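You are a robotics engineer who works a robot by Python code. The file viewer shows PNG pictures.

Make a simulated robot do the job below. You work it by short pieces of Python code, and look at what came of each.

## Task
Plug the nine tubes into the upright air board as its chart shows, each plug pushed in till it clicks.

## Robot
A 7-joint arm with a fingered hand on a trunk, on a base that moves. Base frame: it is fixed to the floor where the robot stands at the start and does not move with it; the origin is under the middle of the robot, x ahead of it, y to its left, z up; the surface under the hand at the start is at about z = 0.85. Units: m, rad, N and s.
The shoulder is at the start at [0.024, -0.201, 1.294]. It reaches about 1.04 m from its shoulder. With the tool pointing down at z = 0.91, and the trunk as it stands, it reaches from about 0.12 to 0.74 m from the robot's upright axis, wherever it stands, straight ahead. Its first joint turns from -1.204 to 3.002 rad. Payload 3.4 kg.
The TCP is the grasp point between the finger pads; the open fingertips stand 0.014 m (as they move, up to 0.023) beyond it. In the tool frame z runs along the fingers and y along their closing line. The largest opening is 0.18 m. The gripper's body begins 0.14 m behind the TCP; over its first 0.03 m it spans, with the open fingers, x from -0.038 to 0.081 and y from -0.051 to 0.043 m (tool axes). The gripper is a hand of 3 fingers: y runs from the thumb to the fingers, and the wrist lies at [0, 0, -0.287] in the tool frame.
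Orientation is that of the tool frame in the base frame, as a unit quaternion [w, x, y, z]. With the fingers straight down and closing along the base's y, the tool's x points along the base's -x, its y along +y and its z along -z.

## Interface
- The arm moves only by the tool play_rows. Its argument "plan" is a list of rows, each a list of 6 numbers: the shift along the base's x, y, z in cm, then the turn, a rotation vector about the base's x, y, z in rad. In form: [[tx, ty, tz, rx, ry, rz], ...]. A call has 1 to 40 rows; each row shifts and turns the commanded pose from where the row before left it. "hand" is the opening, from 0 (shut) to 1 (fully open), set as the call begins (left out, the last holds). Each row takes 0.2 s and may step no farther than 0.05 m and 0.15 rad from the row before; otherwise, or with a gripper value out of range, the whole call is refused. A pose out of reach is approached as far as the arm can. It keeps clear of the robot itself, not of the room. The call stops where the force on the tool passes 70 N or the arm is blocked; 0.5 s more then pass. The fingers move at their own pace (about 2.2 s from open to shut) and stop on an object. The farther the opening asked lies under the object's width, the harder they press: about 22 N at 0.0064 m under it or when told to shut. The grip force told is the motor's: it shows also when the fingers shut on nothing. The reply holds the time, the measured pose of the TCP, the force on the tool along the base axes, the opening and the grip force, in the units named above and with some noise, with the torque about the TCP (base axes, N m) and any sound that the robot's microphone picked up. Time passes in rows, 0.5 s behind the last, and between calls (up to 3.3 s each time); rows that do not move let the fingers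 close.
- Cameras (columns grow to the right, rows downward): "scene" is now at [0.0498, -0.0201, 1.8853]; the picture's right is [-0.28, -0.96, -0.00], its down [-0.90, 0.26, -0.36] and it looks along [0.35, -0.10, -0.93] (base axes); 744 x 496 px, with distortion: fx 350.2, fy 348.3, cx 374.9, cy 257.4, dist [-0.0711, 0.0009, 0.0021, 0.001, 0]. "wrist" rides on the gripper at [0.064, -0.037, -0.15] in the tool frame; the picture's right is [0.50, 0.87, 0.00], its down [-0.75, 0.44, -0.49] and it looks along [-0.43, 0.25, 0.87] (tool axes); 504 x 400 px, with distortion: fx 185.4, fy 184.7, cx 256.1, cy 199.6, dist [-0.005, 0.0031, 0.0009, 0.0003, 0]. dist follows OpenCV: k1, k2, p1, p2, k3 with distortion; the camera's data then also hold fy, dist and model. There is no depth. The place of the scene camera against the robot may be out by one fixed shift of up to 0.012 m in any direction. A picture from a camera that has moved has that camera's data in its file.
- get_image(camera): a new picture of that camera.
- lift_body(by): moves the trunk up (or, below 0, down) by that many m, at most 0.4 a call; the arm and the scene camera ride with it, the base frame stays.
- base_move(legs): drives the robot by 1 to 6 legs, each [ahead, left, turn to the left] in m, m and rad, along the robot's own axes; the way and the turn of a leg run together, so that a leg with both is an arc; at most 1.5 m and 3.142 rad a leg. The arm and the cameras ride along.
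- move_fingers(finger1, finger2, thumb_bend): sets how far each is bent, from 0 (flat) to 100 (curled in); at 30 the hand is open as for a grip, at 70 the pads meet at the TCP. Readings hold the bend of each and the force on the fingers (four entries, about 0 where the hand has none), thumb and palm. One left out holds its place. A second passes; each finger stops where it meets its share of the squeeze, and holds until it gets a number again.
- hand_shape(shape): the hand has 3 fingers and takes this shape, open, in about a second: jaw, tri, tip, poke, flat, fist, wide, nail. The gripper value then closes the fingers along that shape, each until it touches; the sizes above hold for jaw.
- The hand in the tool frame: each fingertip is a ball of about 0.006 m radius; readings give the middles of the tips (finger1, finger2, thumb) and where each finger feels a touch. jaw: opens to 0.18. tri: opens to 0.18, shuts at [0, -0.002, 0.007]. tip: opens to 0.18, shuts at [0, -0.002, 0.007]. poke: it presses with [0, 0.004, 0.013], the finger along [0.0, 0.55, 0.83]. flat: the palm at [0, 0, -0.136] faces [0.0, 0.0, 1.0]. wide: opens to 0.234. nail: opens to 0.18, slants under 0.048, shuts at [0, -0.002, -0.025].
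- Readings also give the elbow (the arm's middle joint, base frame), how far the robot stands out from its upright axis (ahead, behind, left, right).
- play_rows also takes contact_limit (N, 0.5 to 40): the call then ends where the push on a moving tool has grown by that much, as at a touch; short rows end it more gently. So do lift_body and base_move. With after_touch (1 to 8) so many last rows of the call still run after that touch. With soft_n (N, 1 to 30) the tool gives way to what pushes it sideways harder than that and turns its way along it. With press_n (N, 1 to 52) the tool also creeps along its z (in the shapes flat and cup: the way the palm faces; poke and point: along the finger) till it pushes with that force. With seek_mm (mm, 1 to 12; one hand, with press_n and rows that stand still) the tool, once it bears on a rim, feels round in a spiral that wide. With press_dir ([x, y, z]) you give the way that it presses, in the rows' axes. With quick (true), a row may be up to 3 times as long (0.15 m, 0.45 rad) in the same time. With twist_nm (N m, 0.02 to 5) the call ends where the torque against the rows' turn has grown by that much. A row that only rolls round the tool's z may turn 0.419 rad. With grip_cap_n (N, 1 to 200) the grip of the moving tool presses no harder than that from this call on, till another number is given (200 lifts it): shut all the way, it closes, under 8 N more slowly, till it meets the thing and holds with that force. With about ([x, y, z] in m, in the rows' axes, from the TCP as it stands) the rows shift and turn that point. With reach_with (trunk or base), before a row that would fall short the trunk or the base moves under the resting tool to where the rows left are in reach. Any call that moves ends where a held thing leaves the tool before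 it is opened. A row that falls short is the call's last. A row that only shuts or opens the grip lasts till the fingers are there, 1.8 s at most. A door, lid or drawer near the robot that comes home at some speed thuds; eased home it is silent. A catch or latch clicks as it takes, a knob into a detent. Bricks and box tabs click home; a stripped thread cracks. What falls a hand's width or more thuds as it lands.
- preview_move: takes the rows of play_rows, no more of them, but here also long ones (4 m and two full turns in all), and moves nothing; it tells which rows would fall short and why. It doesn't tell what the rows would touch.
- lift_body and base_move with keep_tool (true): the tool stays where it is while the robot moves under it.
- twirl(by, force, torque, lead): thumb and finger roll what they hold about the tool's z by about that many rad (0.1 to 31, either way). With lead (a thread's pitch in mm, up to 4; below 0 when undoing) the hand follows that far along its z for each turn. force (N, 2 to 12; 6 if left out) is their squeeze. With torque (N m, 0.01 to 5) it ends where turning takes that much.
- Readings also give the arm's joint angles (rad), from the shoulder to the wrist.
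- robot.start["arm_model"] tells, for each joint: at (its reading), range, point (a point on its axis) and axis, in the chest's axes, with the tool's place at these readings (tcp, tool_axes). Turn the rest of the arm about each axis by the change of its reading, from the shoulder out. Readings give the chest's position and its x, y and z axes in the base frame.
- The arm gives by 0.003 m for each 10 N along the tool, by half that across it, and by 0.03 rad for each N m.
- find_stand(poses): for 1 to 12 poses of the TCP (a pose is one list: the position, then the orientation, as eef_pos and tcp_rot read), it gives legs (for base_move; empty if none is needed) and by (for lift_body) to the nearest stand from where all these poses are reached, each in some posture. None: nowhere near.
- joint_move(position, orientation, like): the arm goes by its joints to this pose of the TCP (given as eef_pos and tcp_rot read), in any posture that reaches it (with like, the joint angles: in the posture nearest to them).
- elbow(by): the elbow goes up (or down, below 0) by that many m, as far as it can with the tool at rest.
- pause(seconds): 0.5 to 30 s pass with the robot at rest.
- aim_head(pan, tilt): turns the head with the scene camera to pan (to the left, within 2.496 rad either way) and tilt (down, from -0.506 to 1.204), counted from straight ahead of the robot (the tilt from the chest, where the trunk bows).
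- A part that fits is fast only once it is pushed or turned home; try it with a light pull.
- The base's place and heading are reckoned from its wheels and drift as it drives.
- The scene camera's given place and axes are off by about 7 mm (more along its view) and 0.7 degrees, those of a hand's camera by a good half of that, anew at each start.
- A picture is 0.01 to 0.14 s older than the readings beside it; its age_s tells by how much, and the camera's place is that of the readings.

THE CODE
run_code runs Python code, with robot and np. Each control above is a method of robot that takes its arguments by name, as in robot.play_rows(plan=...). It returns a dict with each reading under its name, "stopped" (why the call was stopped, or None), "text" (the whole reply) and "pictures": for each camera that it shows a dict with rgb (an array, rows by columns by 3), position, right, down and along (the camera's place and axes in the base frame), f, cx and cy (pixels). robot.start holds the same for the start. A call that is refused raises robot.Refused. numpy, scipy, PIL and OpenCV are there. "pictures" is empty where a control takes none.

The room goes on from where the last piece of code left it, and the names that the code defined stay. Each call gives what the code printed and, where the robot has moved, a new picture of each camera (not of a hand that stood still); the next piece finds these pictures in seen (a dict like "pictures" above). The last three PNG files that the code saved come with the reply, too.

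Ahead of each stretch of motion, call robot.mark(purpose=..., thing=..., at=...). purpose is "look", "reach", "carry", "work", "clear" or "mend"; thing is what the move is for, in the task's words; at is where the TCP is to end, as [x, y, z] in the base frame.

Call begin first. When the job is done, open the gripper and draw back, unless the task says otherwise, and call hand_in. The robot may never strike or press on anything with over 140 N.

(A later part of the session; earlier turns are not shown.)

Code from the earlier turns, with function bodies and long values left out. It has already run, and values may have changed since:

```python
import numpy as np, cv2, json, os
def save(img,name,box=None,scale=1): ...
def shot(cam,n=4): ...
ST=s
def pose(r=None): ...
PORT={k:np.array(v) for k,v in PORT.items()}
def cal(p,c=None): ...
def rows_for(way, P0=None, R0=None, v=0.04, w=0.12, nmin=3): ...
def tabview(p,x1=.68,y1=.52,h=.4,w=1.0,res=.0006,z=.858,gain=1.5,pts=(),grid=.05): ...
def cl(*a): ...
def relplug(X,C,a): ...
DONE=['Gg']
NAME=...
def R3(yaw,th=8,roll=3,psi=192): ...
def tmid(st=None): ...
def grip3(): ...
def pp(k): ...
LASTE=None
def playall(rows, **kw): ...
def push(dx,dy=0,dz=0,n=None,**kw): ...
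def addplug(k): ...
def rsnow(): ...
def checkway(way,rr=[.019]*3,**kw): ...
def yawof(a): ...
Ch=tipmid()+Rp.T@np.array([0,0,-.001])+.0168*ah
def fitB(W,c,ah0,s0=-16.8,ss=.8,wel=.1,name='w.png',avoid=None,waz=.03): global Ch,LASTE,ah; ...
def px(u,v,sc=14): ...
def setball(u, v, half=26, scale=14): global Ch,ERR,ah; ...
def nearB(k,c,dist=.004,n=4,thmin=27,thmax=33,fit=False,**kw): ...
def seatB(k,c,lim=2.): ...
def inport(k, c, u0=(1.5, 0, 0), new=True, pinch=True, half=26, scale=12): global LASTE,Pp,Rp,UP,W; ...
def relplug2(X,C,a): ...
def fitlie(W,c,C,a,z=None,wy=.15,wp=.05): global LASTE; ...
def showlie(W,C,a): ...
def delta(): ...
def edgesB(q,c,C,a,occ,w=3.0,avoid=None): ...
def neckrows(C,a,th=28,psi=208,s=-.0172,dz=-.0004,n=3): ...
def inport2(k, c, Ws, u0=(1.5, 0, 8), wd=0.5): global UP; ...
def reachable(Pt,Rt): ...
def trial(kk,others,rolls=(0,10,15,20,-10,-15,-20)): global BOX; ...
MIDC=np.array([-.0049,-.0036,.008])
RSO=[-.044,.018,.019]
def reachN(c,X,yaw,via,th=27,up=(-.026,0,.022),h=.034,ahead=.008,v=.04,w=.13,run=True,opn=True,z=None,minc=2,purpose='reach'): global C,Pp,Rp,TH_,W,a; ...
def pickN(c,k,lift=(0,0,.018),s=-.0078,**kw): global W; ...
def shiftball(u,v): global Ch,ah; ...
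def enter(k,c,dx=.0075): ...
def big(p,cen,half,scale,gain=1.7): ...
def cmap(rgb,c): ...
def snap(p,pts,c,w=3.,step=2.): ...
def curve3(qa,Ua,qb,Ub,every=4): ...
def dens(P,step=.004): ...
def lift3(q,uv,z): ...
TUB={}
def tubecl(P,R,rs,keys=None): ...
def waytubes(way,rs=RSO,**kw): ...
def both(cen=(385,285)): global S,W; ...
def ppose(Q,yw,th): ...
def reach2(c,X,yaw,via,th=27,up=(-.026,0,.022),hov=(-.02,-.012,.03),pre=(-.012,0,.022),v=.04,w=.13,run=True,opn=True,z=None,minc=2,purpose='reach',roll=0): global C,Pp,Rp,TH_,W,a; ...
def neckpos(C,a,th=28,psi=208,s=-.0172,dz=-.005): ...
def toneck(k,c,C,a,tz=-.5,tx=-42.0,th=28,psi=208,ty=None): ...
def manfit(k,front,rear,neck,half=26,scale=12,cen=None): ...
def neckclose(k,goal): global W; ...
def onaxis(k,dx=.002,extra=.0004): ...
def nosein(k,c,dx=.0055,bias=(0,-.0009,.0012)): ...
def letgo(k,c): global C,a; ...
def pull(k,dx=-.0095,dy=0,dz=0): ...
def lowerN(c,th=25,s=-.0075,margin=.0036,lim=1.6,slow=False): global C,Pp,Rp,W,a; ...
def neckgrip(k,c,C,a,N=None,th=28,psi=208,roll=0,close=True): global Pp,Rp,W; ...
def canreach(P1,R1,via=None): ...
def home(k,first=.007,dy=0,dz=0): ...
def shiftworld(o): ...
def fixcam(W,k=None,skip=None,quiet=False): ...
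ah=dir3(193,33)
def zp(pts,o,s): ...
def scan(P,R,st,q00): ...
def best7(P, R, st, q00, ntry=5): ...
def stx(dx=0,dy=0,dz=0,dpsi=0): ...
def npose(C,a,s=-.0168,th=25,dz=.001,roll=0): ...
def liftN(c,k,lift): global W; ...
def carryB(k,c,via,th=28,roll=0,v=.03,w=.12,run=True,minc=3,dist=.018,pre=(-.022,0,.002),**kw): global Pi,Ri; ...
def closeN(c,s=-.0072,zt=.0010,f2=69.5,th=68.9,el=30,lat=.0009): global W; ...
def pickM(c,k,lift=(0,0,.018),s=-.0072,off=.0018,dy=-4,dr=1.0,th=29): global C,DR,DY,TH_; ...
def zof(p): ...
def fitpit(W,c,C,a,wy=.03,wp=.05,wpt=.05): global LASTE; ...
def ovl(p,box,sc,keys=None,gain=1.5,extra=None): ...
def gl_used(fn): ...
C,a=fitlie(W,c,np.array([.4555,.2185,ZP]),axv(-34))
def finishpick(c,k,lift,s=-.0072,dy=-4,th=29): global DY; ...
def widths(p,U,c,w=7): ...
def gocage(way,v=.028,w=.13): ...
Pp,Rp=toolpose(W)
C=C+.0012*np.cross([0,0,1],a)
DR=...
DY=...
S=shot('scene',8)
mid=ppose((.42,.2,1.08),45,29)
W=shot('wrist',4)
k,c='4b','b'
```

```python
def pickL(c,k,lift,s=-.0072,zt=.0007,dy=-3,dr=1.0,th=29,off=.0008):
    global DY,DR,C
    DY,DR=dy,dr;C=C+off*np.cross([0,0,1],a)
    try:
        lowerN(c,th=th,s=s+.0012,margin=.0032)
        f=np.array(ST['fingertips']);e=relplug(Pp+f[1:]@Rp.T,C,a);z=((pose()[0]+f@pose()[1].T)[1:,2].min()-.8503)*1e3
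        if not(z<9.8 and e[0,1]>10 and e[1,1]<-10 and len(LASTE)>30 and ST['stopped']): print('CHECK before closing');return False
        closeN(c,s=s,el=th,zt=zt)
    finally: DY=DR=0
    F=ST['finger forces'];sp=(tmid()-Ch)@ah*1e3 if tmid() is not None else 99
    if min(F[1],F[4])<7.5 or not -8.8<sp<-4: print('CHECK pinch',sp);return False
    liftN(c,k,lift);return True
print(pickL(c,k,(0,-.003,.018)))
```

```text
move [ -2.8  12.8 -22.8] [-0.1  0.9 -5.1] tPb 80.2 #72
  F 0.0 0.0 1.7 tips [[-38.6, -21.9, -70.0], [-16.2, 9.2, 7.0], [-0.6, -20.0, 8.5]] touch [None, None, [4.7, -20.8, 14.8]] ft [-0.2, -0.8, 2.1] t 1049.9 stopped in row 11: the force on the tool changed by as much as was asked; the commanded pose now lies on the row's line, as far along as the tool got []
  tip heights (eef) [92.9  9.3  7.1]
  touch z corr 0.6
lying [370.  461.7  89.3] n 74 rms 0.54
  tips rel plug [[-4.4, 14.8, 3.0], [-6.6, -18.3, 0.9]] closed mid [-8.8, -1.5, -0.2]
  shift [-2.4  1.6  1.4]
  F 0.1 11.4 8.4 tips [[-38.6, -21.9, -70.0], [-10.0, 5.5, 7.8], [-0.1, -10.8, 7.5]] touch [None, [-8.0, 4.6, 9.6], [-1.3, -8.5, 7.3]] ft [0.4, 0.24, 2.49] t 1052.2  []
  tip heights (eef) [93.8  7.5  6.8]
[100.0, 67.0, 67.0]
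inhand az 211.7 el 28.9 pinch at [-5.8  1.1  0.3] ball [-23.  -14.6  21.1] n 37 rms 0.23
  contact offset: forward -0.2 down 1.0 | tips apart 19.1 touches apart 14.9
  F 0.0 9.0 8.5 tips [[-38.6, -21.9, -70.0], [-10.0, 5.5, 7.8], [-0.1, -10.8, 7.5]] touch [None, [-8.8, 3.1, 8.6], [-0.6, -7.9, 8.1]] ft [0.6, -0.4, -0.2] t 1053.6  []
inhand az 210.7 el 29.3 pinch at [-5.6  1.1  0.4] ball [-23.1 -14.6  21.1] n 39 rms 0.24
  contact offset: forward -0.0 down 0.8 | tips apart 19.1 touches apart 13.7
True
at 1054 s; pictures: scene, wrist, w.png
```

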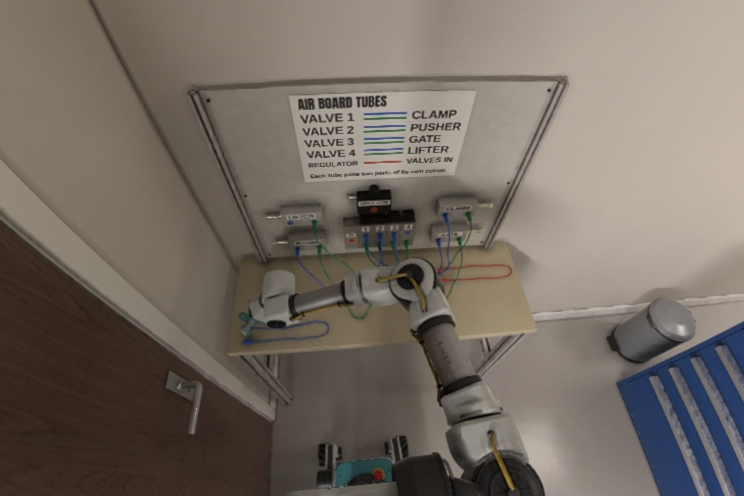

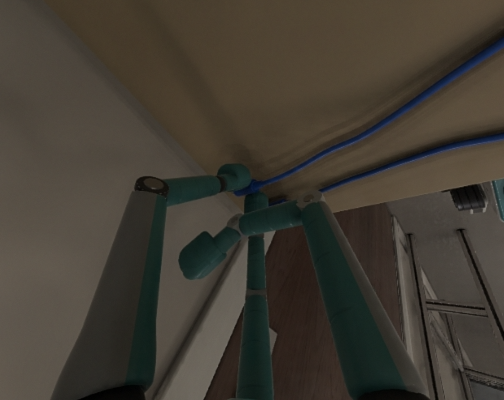

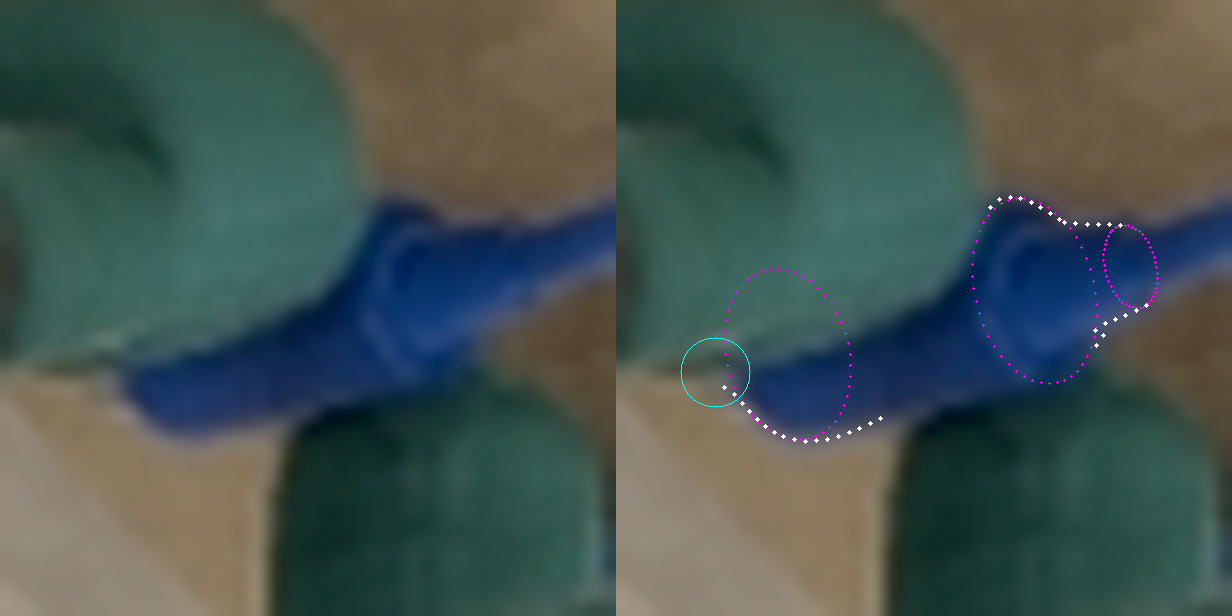

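```python
psi_=yawof(ah)%360
def hpose(Q,yw,th): R=R3(yw,th,0,psi_);return np.array(Q)-R@MIDC,R
way=[hpose((.365,.44,.95),86,31),hpose((.355,.34,1.06),70,34),hpose((.35,.18,1.105),45,34),hpose((.365,.04,1.11),22,32)]
ok=checkway(way,rsnow(),v=.03,w=.12);waytubes(way,rsnow(),v=.03,w=.12)
if ok>10:
    robot.mark(purpose='carry',thing='plug to port '+NAME[k],at=(PORT[k]-[.04,0,0]).round(3).tolist())
    playall(rows_for(way,v=.03,w=.12));grip3();print(ST['joint angles'])
    W=shot('wrist',6);S=shot('scene',6)
    if tmid() is not None: fitB(W,c,ah,s0=-6,ss=.35,wel=.08);delta()
    save(tabview(cal(S),x1=.62,y1=.54,h=.40,w=.70,res=.0006),'t.png')
```

```text
way: 20 rows, least clearance tPb 85.4 #72 at row 0 | every row is in reach
  tubes {}
  F 0.1 8.7 8.6 tips [[-38.6, -21.9, -70.0], [-10.0, 5.5, 7.8], [0.7, -11.2, 5.4]] touch [None, [-7.8, 3.2, 9.2], [-0.8, -7.7, 7.7]] ft [0.3, 0.1, 0.4] t 1058.2  []
[2.103, 0.895, -2.005, 2.51, 1.185, -1.129, -0.766]
inhand az 210.7 el 22.8 pinch at [-5.7  1.3  0.3] ball [-23.8 -15.3  18.6] n 43 rms 0.34
  contact offset: forward 0.2 down 1.9 | tips apart 20.0 touches apart 13.0
at 1060 s; pictures: scene, wrist, w.png, t.png
```

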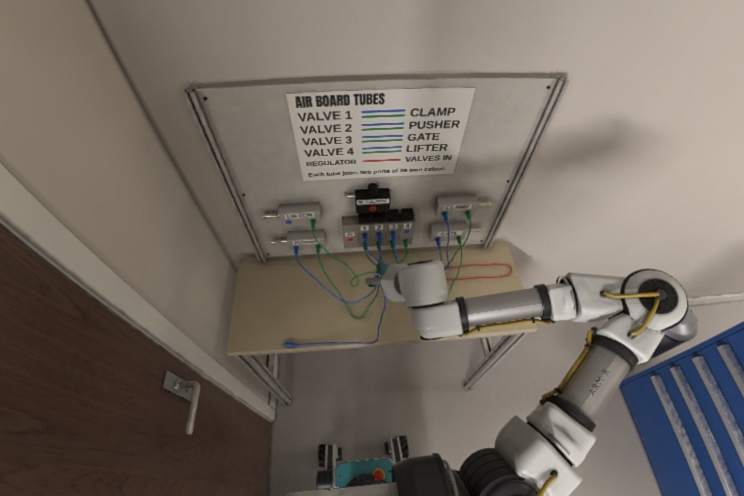

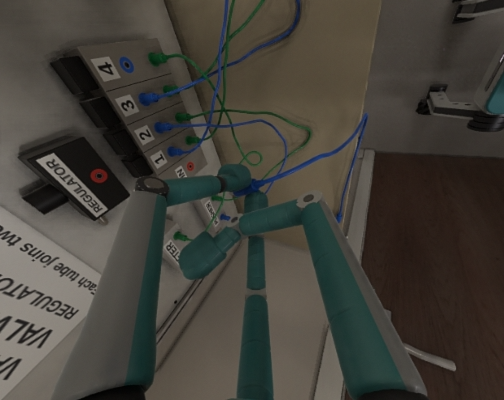

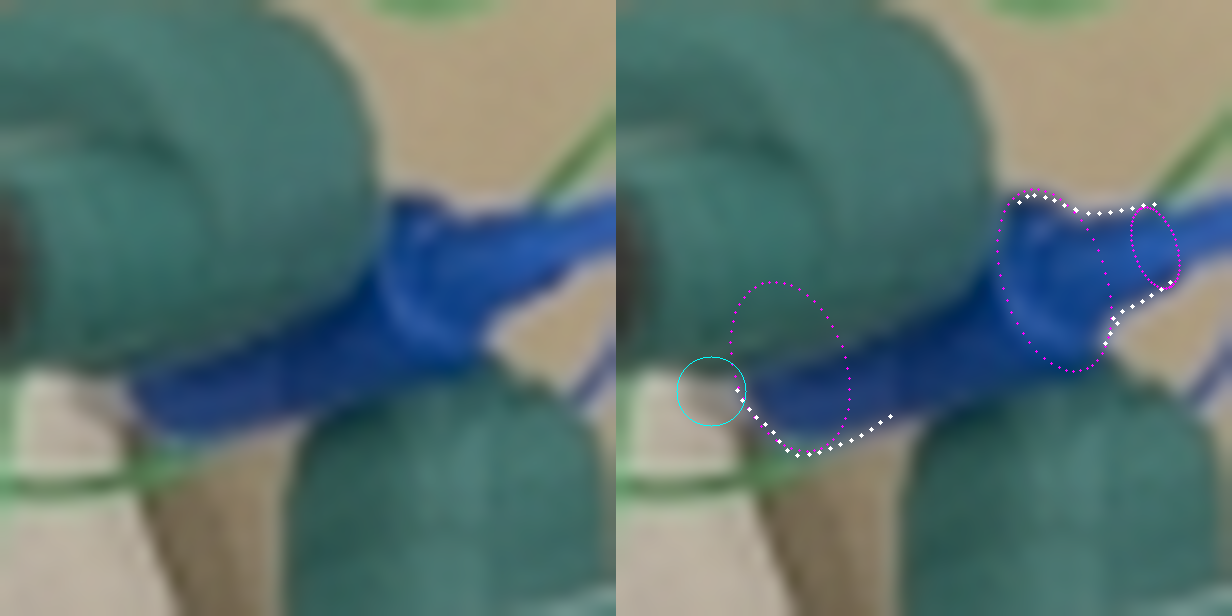

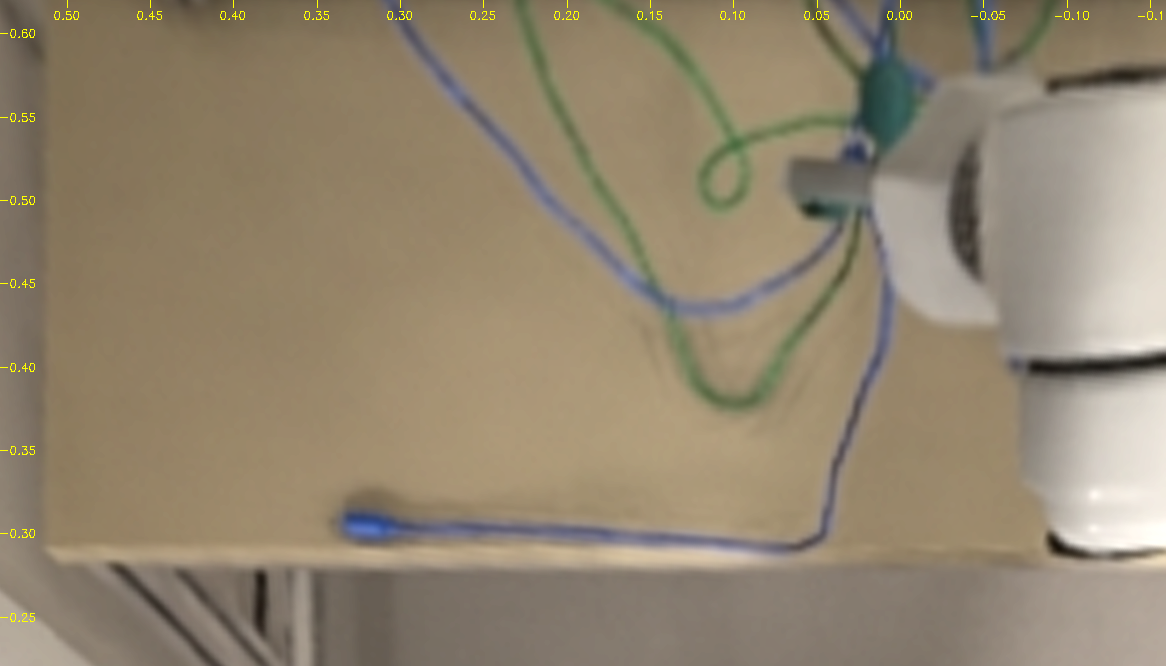

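```python
via=[((.405,-.035,1.095),.45),((.47,-.07,1.068),.85)]
carryB(k,c,via,th=24,roll=0,s0=-6,ss=.4,wel=.08,waz=.05,dist=.012,pre=(-.02,0,.009),v=.028,w=.12)
```

```text
way: 11 rows, least clearance p3b 23.0 #24 at row 10 | every row is in reach
  tubes {}
at hole p3b 14.6 #24 home valves 7.7 #42 sight [ 0.67  0.32 -0.67] [ 0.544 -0.076  1.034]
  F 0.1 8.6 8.4 tips [[-38.6, -21.9, -70.0], [-10.0, 5.5, 7.8], [0.7, -11.2, 5.4]] touch [None, [-7.4, 2.6, 9.9], [-0.5, -8.1, 7.4]] ft [-0.3, 0.6, 0.3] t 1062.2  []
[1.927, 0.735, -2.075, 1.843, 1.339, -1.059, -0.918]
portfit n 34 r 9.34 rms 0.14
fixcam ['Gb', '1b', '4b'] [ 0.54  3.4   0.71  0.15 -0.11  0.17] res px 0.21
inhand az 210.5 el 24.7 pinch at [-5.7  0.7  0.3] ball [-23.4 -15.   19.5] n 30 rms 0.30
ball-port [-11.7  -2.6   4.1] plug yaw 0.2 pitch -0.7
at 1062 s; pictures: scene, wrist, w.png
```

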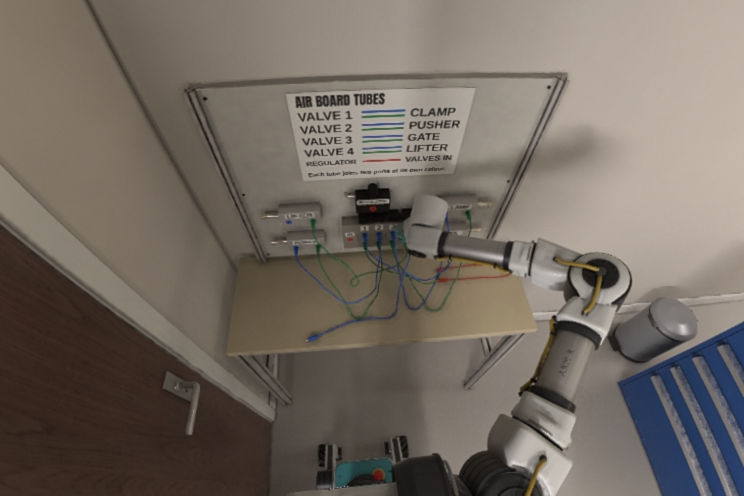

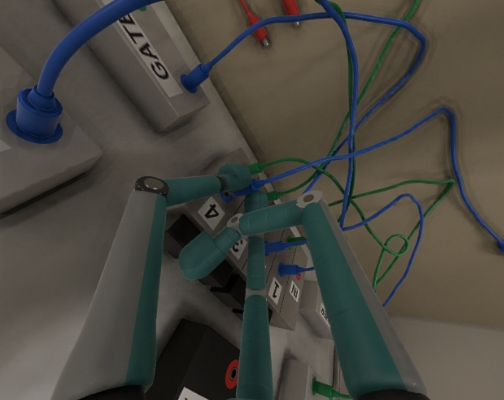

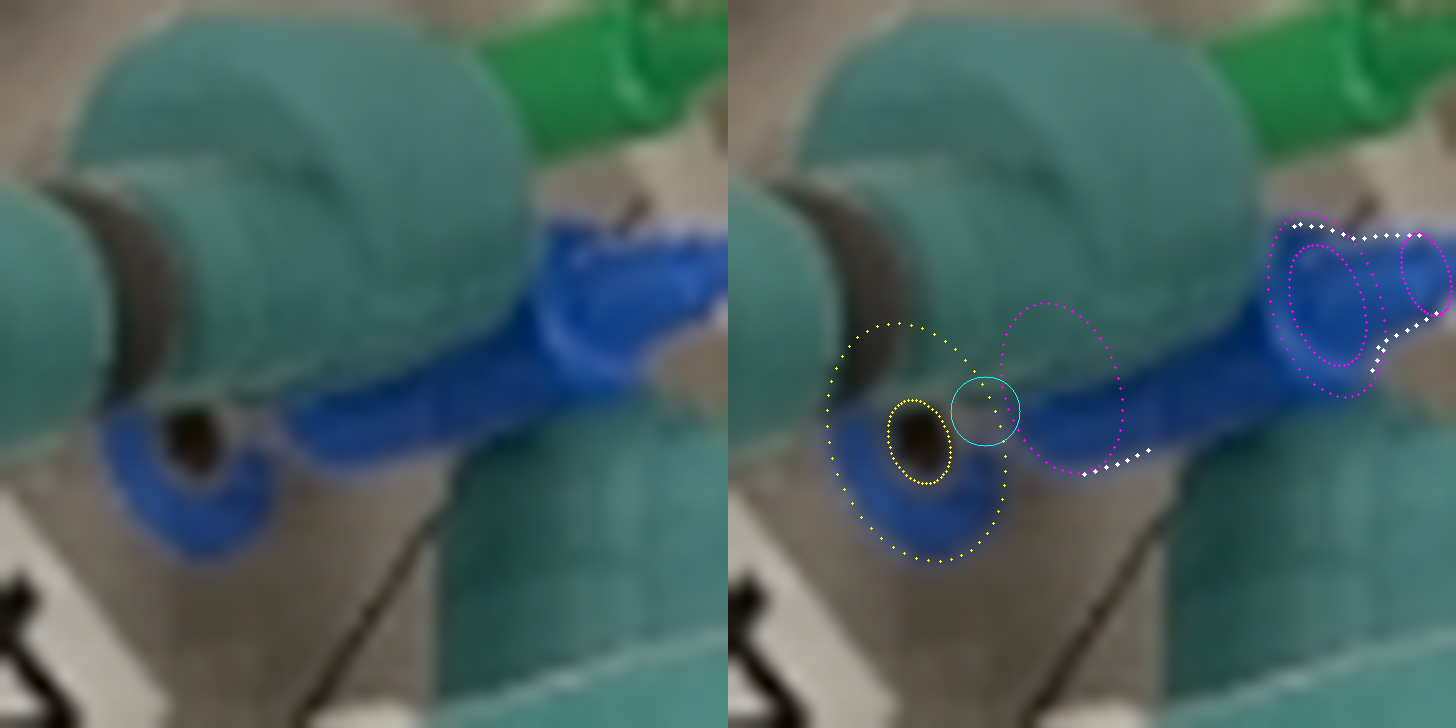

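```python
nearB(k,c,thmin=24,thmax=30,n=4);pp(k)
```

```text
move [ 7.3  1.5 -1.8] tilt 24.7 clear 5 mm in valves 14.3 #42
  F 0.0 8.6 8.5 tips [[-38.6, -21.9, -70.0], [-10.0, 5.5, 7.8], [0.7, -11.2, 5.4]] touch [None, [-8.4, 3.0, 8.8], [-0.7, -7.6, 6.8]] ft [-0.5, -0.1, -0.3] t 1063.4  []
portfit n 31 r 9.38 rms 0.37
fixcam ['Cb', 'Gb', '1b', '2b', '4b'] [ 0.76  3.07 -0.61 -0.03  0.04  0.19] res px 0.28
ball-port [-3.2 -1.   2.3] plug yaw 0.0 pitch 0.1
  port - pinch [28.7 -0.3 -3.4] tilt 24.7
at 1063 s; pictures: scene, wrist, w.png
```

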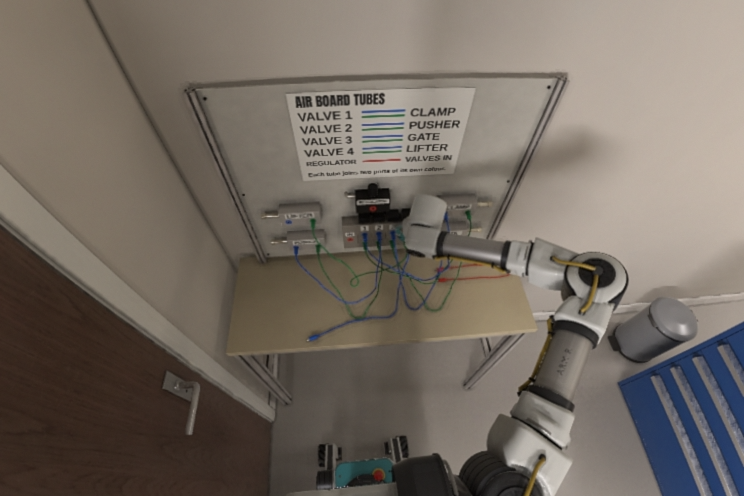

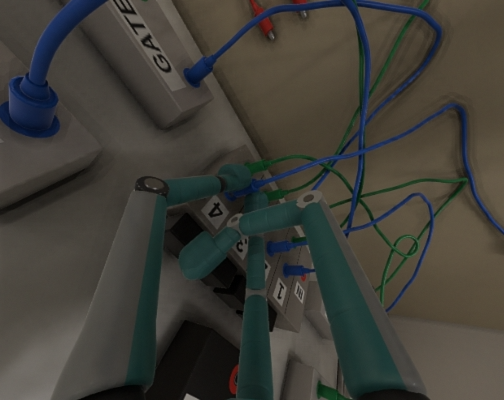

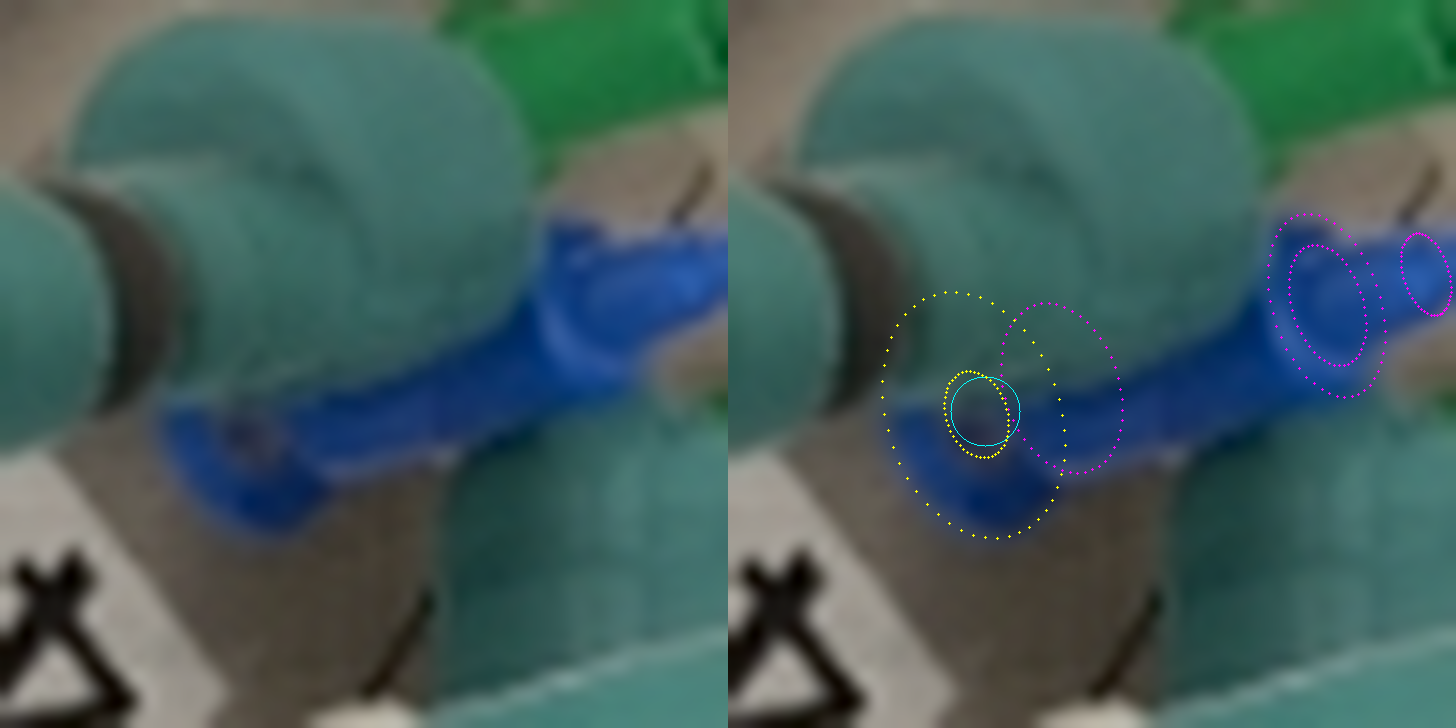

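```python
nosein(k,c,dx=.0055,bias=(0,-.0009,.0009))
```

```text
nose in [ 1.6  1.  -2.3]
  F 0.1 9.1 9.0 tips [[-38.6, -21.9, -70.0], [-7.6, 7.3, 7.9], [-0.2, -10.6, 6.0]] touch [None, [-6.9, 3.8, 8.2], [-0.9, -6.8, 7.1]] ft [-3.34, -0.27, -0.13] t 1065.3  []
  contact offset: forward 0.2 down 0.7 | tips apart 19.5 touches apart 12.2
in port: dep -0.1 yaw 3.0 pitch -2.8 n 26 tips rel [[-5.5, 11.1, -0.3], [-4.9, -8.1, 2.6]] pinch [-4.9, 1.6, 0.5]
  port - pinch [24.5 -0.3 -1.7] tilt 24.7
at 1065 s; pictures: scene, wrist, w.png
```

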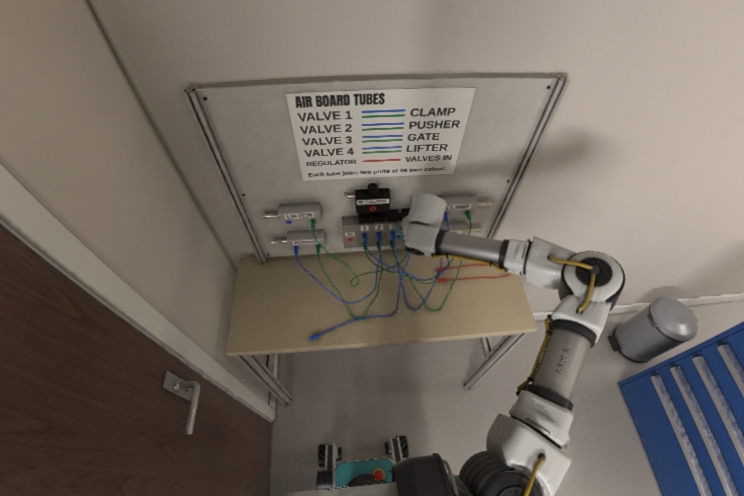

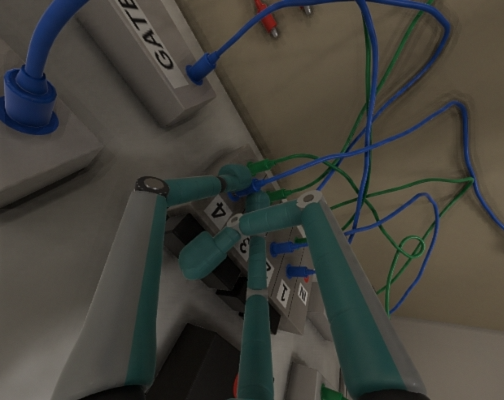

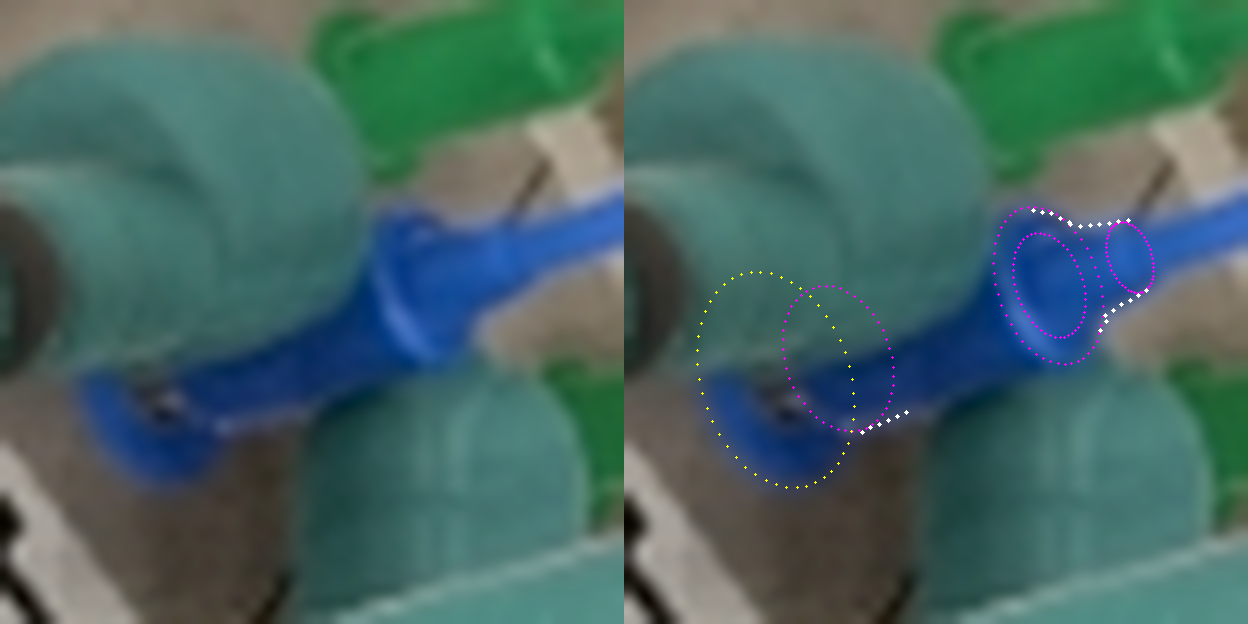

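```python
push(.003,0,-.001);delta();inport(k,c,(1.6,0,0),wd=.3);pp(k)
```

```text
F 0.0 9.2 9.4 tips [[-38.6, -21.9, -70.0], [-7.6, 7.3, 7.9], [-0.2, -10.6, 6.0]] touch [None, [-6.4, 4.2, 8.1], [-2.0, -7.5, 6.3]] ft [-5.41, -0.86, 0.19] t 1066.3  []
  contact offset: forward 0.3 down 0.1 | tips apart 19.5 touches apart 12.6
in port: dep 0.8 yaw 2.6 pitch -2.9 n 26 tips rel [[-4.9, 11.0, -0.6], [-4.2, -8.2, 2.3]] pinch [-4.2, 1.6, 0.7]
  port - pinch [22.9 -0.5 -1.9] tilt 24.7
at 1066 s; pictures: scene, wrist, w.png
```

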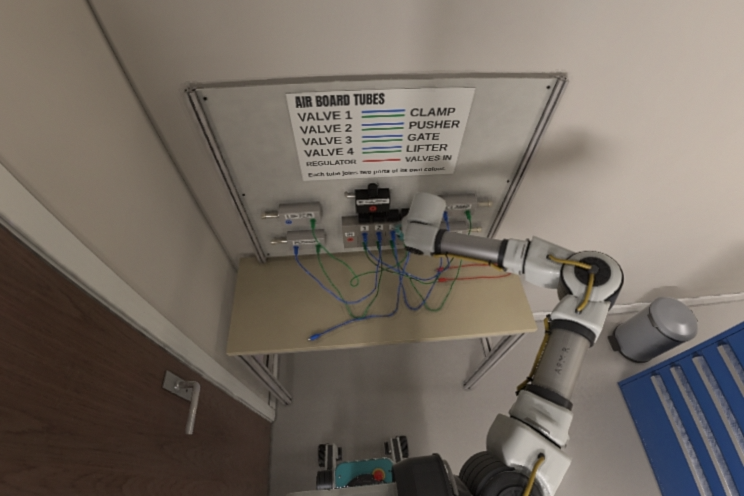

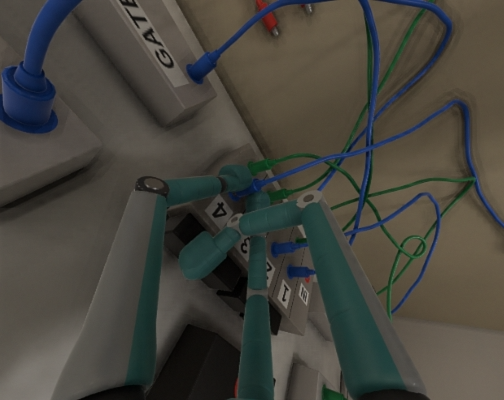

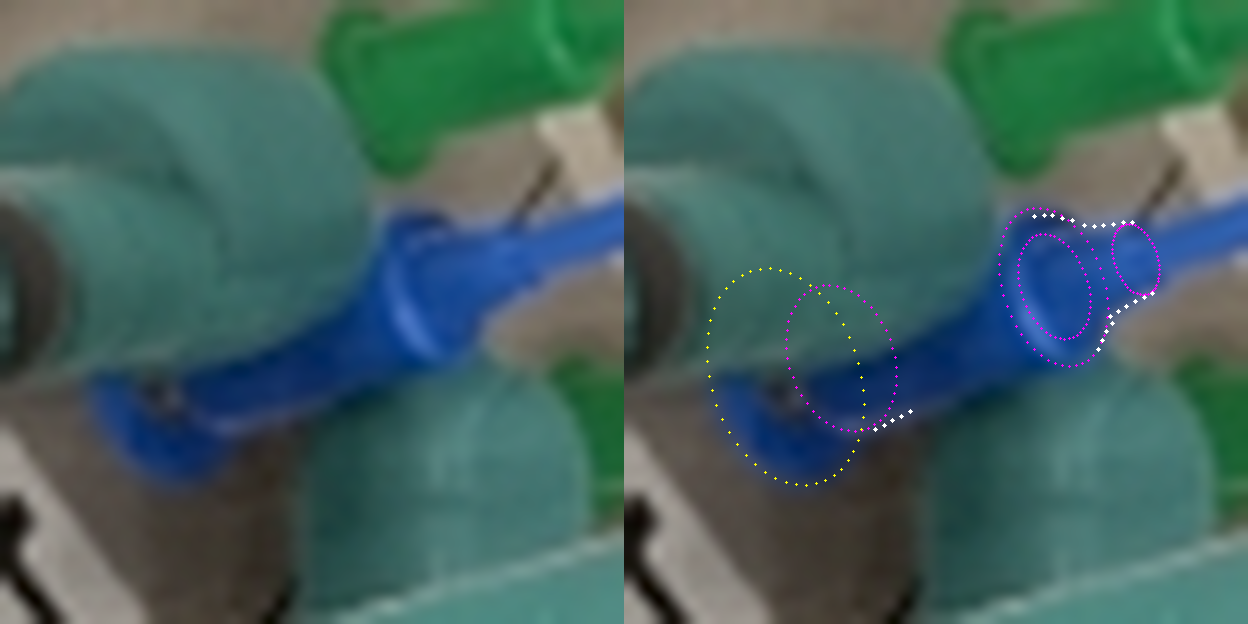

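```python
push(.0012,0,-.0052,n=3);delta();inport(k,c,(1.8,0,5),wd=.3);pp(k)
```

```text
F 0.1 9.7 11.8 tips [[-38.6, -21.9, -70.0], [-8.0, 7.4, 7.8], [-0.2, -10.6, 6.0]] touch [None, [-6.2, 3.8, 9.0], [0.0, -6.8, 6.8]] ft [-7.25, -1.49, 1.72] t 1067.4  []
  contact offset: forward -0.4 down 1.3 | tips apart 19.7 touches apart 12.5
in port: dep 2.3 yaw 0.3 pitch 7.1 n 30 tips rel [[-5.5, 10.7, 0.2], [-3.8, -8.8, 2.7]] pinch [-5.2, 0.5, 0.2]
  port - pinch [22.2 -0.4  2.8] tilt 24.7
at 1067 s; pictures: scene, wrist, w.png
```

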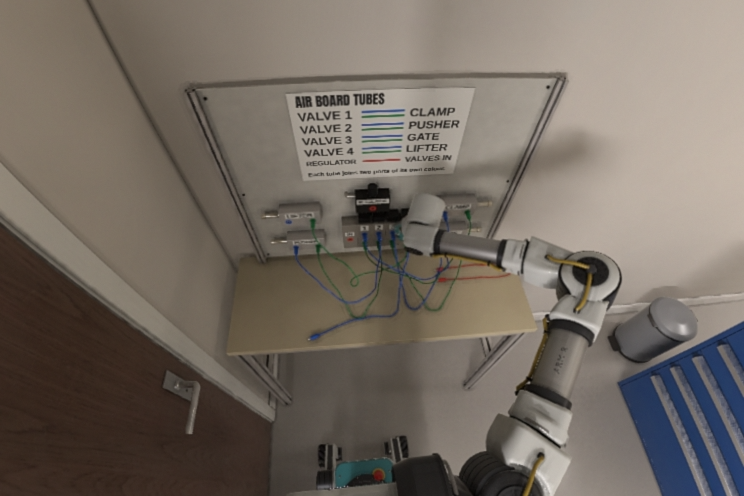

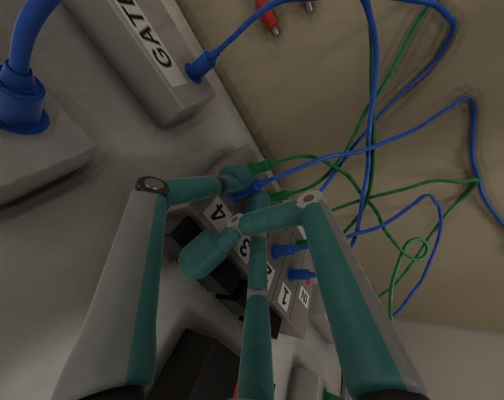

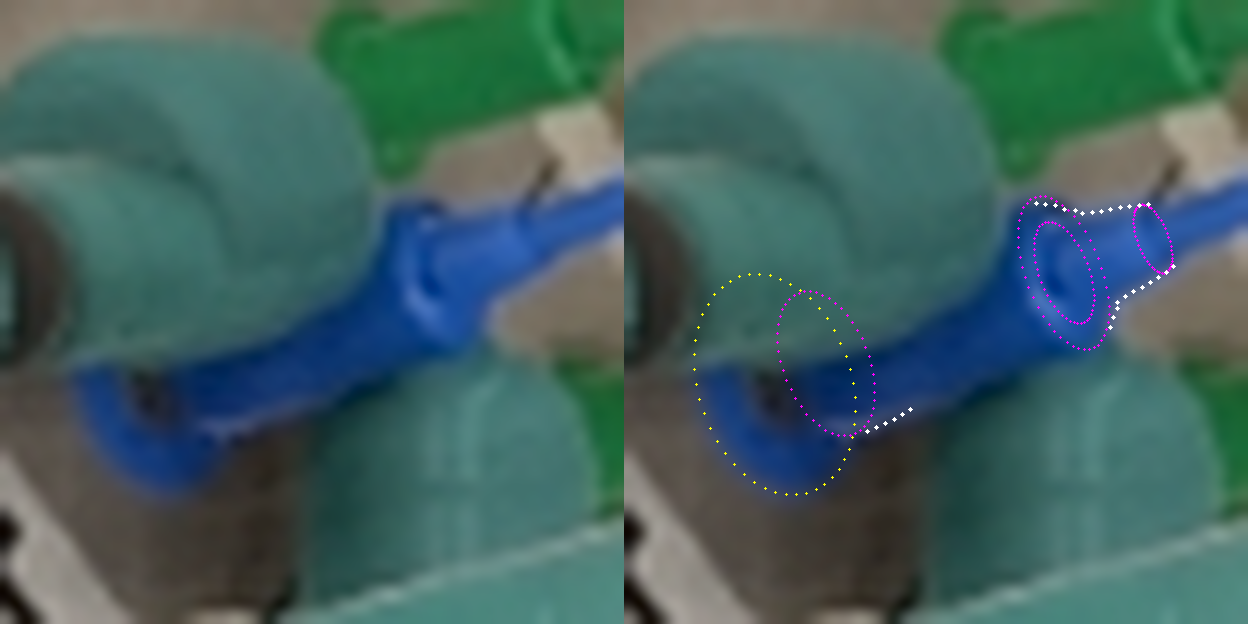

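```python
letgo(k,c);n0=(C-.0172*a-PORT[k])*1e3;neckgrip(k,c,C,a,N=(-34.1,n0[1]+.3,-5.2),close=None)
```

```text
F 0.1 0.0 0.0 tips [[-38.6, -21.9, -70.0], [-13.1, 7.9, 7.9], [0.2, -14.9, 6.8]] touch [None, None, None] ft [-2.11, -0.38, 0.66] t 1068.5  []
in port: dep 2.4 yaw -0.2 pitch 6.3 n 37 tips rel [[0.9, 14.2, -0.7], [0.7, -12.2, 0.4]] 
tool-port [-25.9   0.8   1.4] neck [-41.7   0.2   0.9]
  neck [-34.    0.1  -4. ] goal [-34.1   0.4  -5.2] move [-16.   -0.5  -0.9] [ 1.  -3.1 -2.3] p3b 10.6 #25
    tips [[-6.1, 14.0, 0.1], [-6.6, -12.4, 1.0]]
    tips [[-12.3, 13.7, 0.5], [-13.3, -12.7, 1.3]]
    tips [[-14.6, 13.5, 0.5], [-15.9, -12.8, 1.1]]
at 1069 s; pictures: scene, wrist, w.png
```

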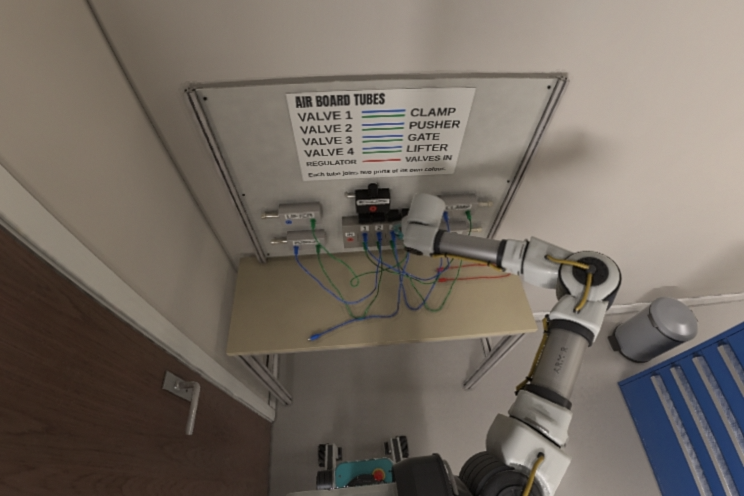

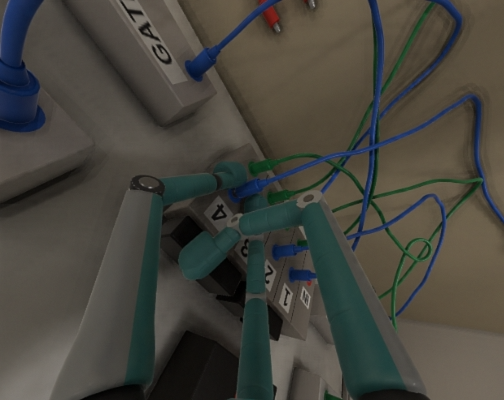

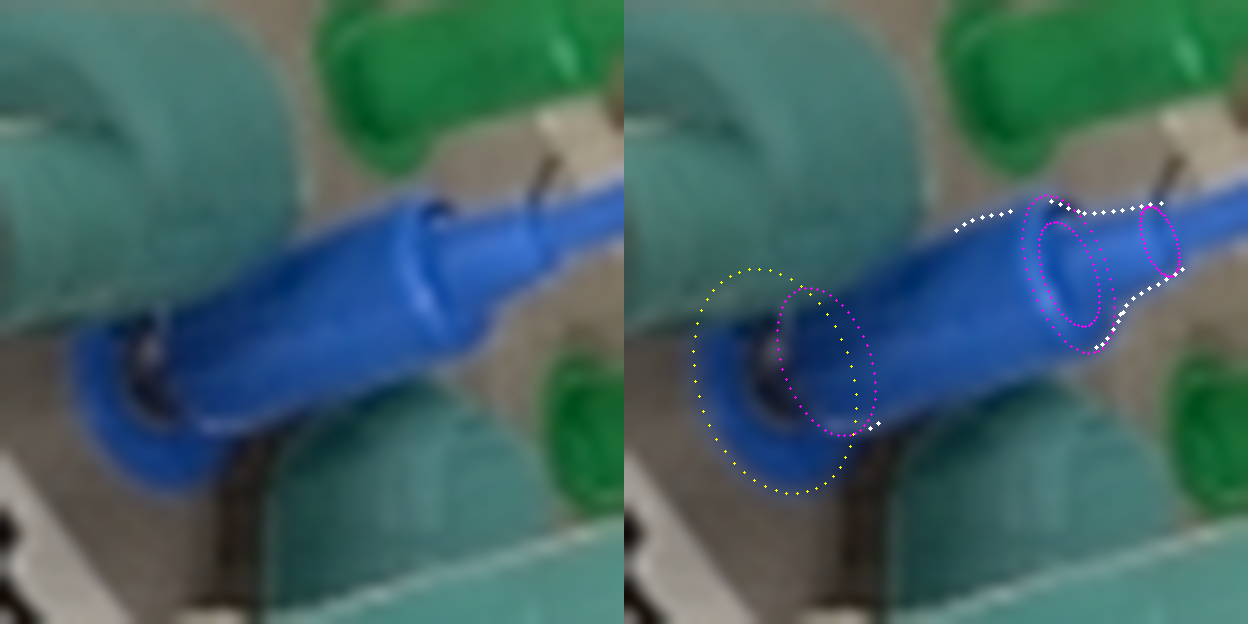

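```python
robot.mark(purpose='reach',thing='neck of the plug in port '+NAME[k],at=(PORT[k]+[-.042,0,0]).round(3).tolist())
ok=neckgrip(k,c,C,a,N=(-34.1,n0[1]+.3,-5.2));print(ok)
```

```text
neck [-34.    0.1  -4. ] goal [-34.1   0.4  -5.2] move [-16.   -0.5  -0.9] [ 1.  -3.1 -2.3] p3b 10.6 #25
    tips [[-6.1, 14.0, 0.1], [-6.6, -12.4, 1.0]]
    tips [[-12.3, 13.7, 0.5], [-13.3, -12.7, 1.3]]
    tips [[-14.6, 13.5, 0.5], [-15.9, -12.8, 1.1]]
  F 0.0 0.1 0.0 tips [[-38.6, -21.9, -70.0], [-13.1, 7.9, 7.9], [0.5, -16.2, 6.6]] touch [None, None, None] ft [0.2, -0.5, -0.4] t 1069.6  []
  off [ 0.5  0.5 -0.9]
  shift
  F 0.0 7.3 6.9 tips [[-38.6, -21.9, -70.0], [-6.0, 5.6, 8.9], [0.2, -7.2, 8.0]] touch [None, [-5.4, 1.8, 9.2], [-2.0, -4.1, 9.2]] ft [0.81, -0.05, 0.58] t 1071.0  []
  port - pinch [34.2 -1.2  5.6] tilt 27.9
tool-port [-41.8   0.5   0.7]
True
at 1071 s; pictures: scene, wrist, w.png
```

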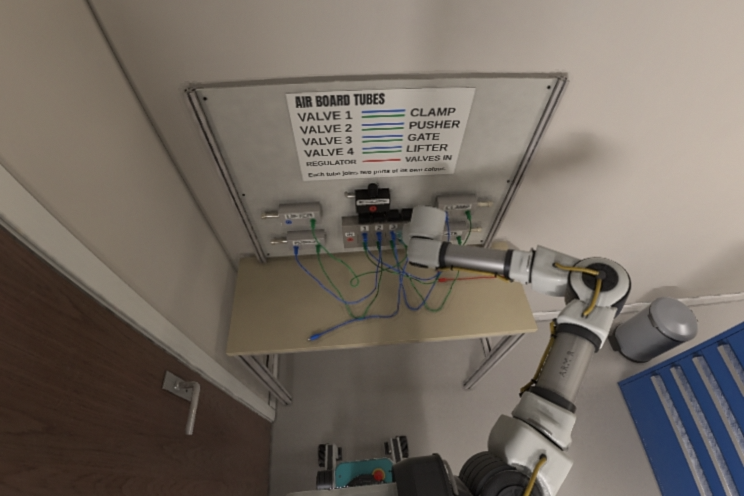

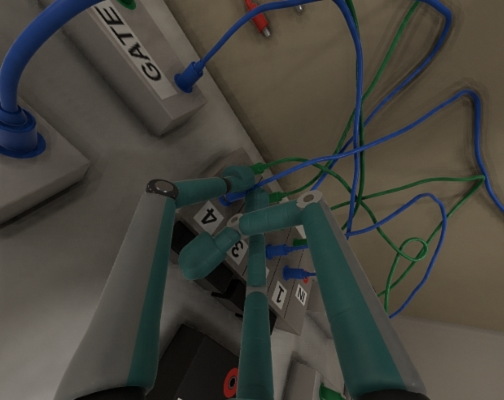

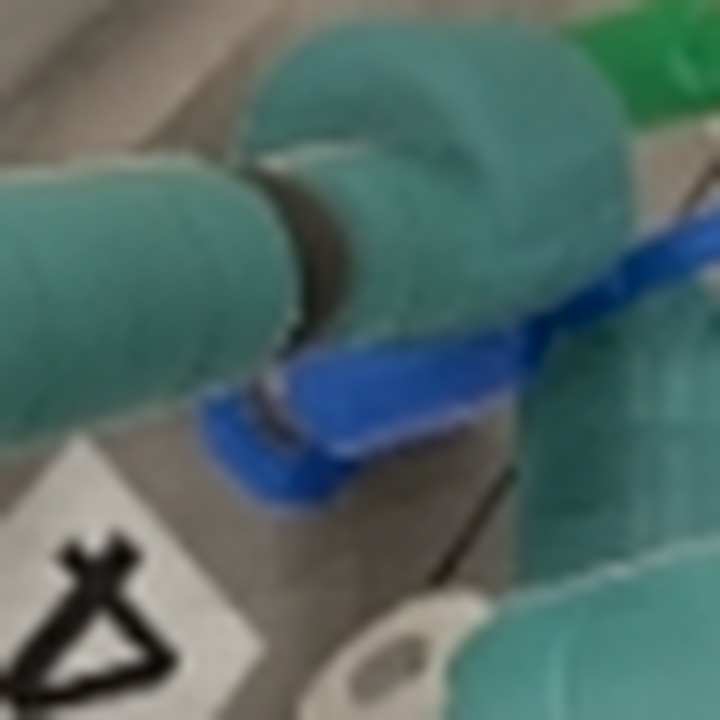

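```python
robot.mark(purpose='work',thing='push the plug home in port '+NAME[k],at=(PORT[k]+[-.03,0,.005]).round(3).tolist())
onaxis(k,extra=.001)
```

```text
F 0.1 8.1 7.7 tips [[-38.6, -21.9, -70.0], [-6.1, 6.0, 9.1], [-0.6, -5.9, 7.4]] touch [None, [-4.4, 2.8, 9.3], [-2.3, -2.9, 8.4]] ft [-2.56, -0.31, -0.26] t 1072.1  []
  port - pinch [33.7 -0.6  1.3] tilt 27.7
tool-port [-40.5  -0.9   5.1]
at 1072 s; pictures: scene, wrist, w.png
```

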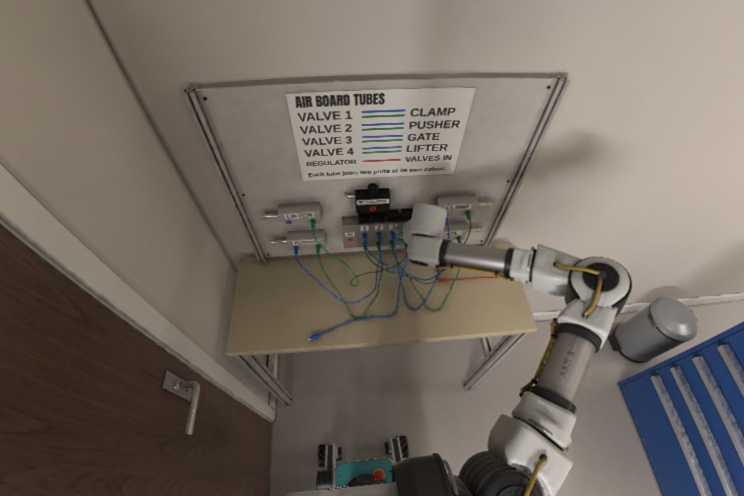

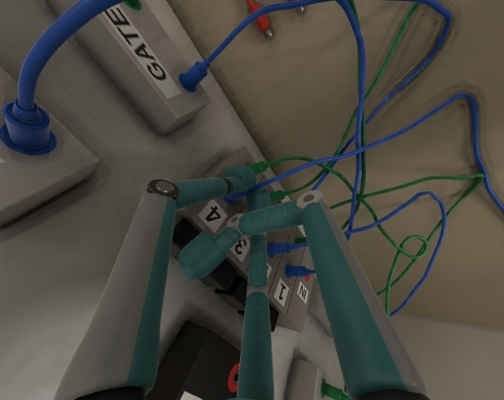

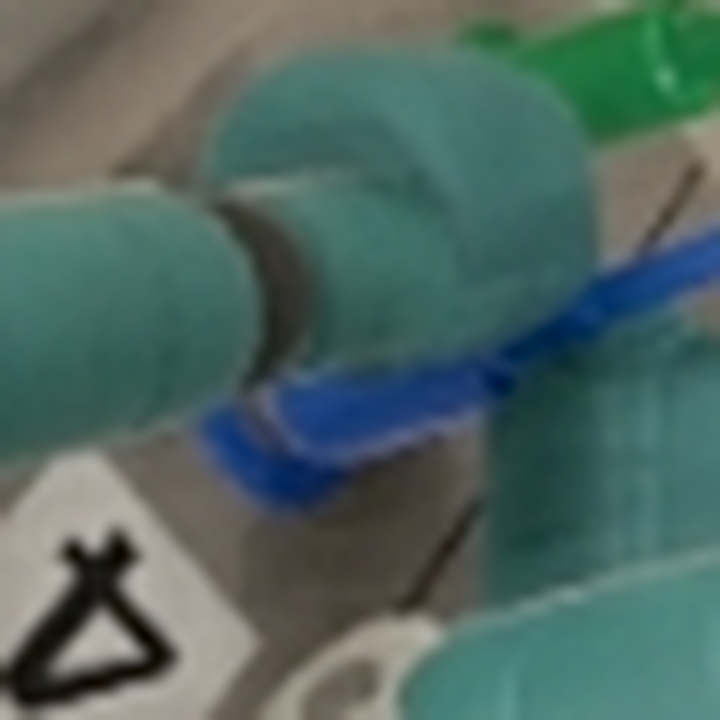

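```python
print(home(k,.0074,.0002,.0007))
```

```text
F 0.0 9.2 10.5 tips [[-38.6, -21.9, -70.0], [-5.4, 3.9, 6.8], [0.4, -9.2, 8.2]] touch [None, [-8.3, 1.8, 11.3], [-3.1, -6.6, 9.1]] ft [-12.26, 0.18, -0.39] t 1073.6  []
  port - pinch [27.6 -0.4  0.6] tilt 27.5
tool-port [-37.7  -0.1   5.6] False
   ['heard: snap']
  F 0.0 10.1 10.8 tips [[-38.6, -21.9, -70.0], [-4.1, 4.3, 6.4], [0.4, -9.2, 8.2]] touch [None, [-6.6, 2.1, 12.5], [-3.0, -7.4, 8.9]] ft [-14.33, 0.96, -1.77] t 1074.7  ['heard: snap']
  port - pinch [24.1 -0.1  2.1] tilt 27.3
tool-port [-33.9   0.2   4.9] True
True
at 1075 s; pictures: scene, wrist, w.png
```

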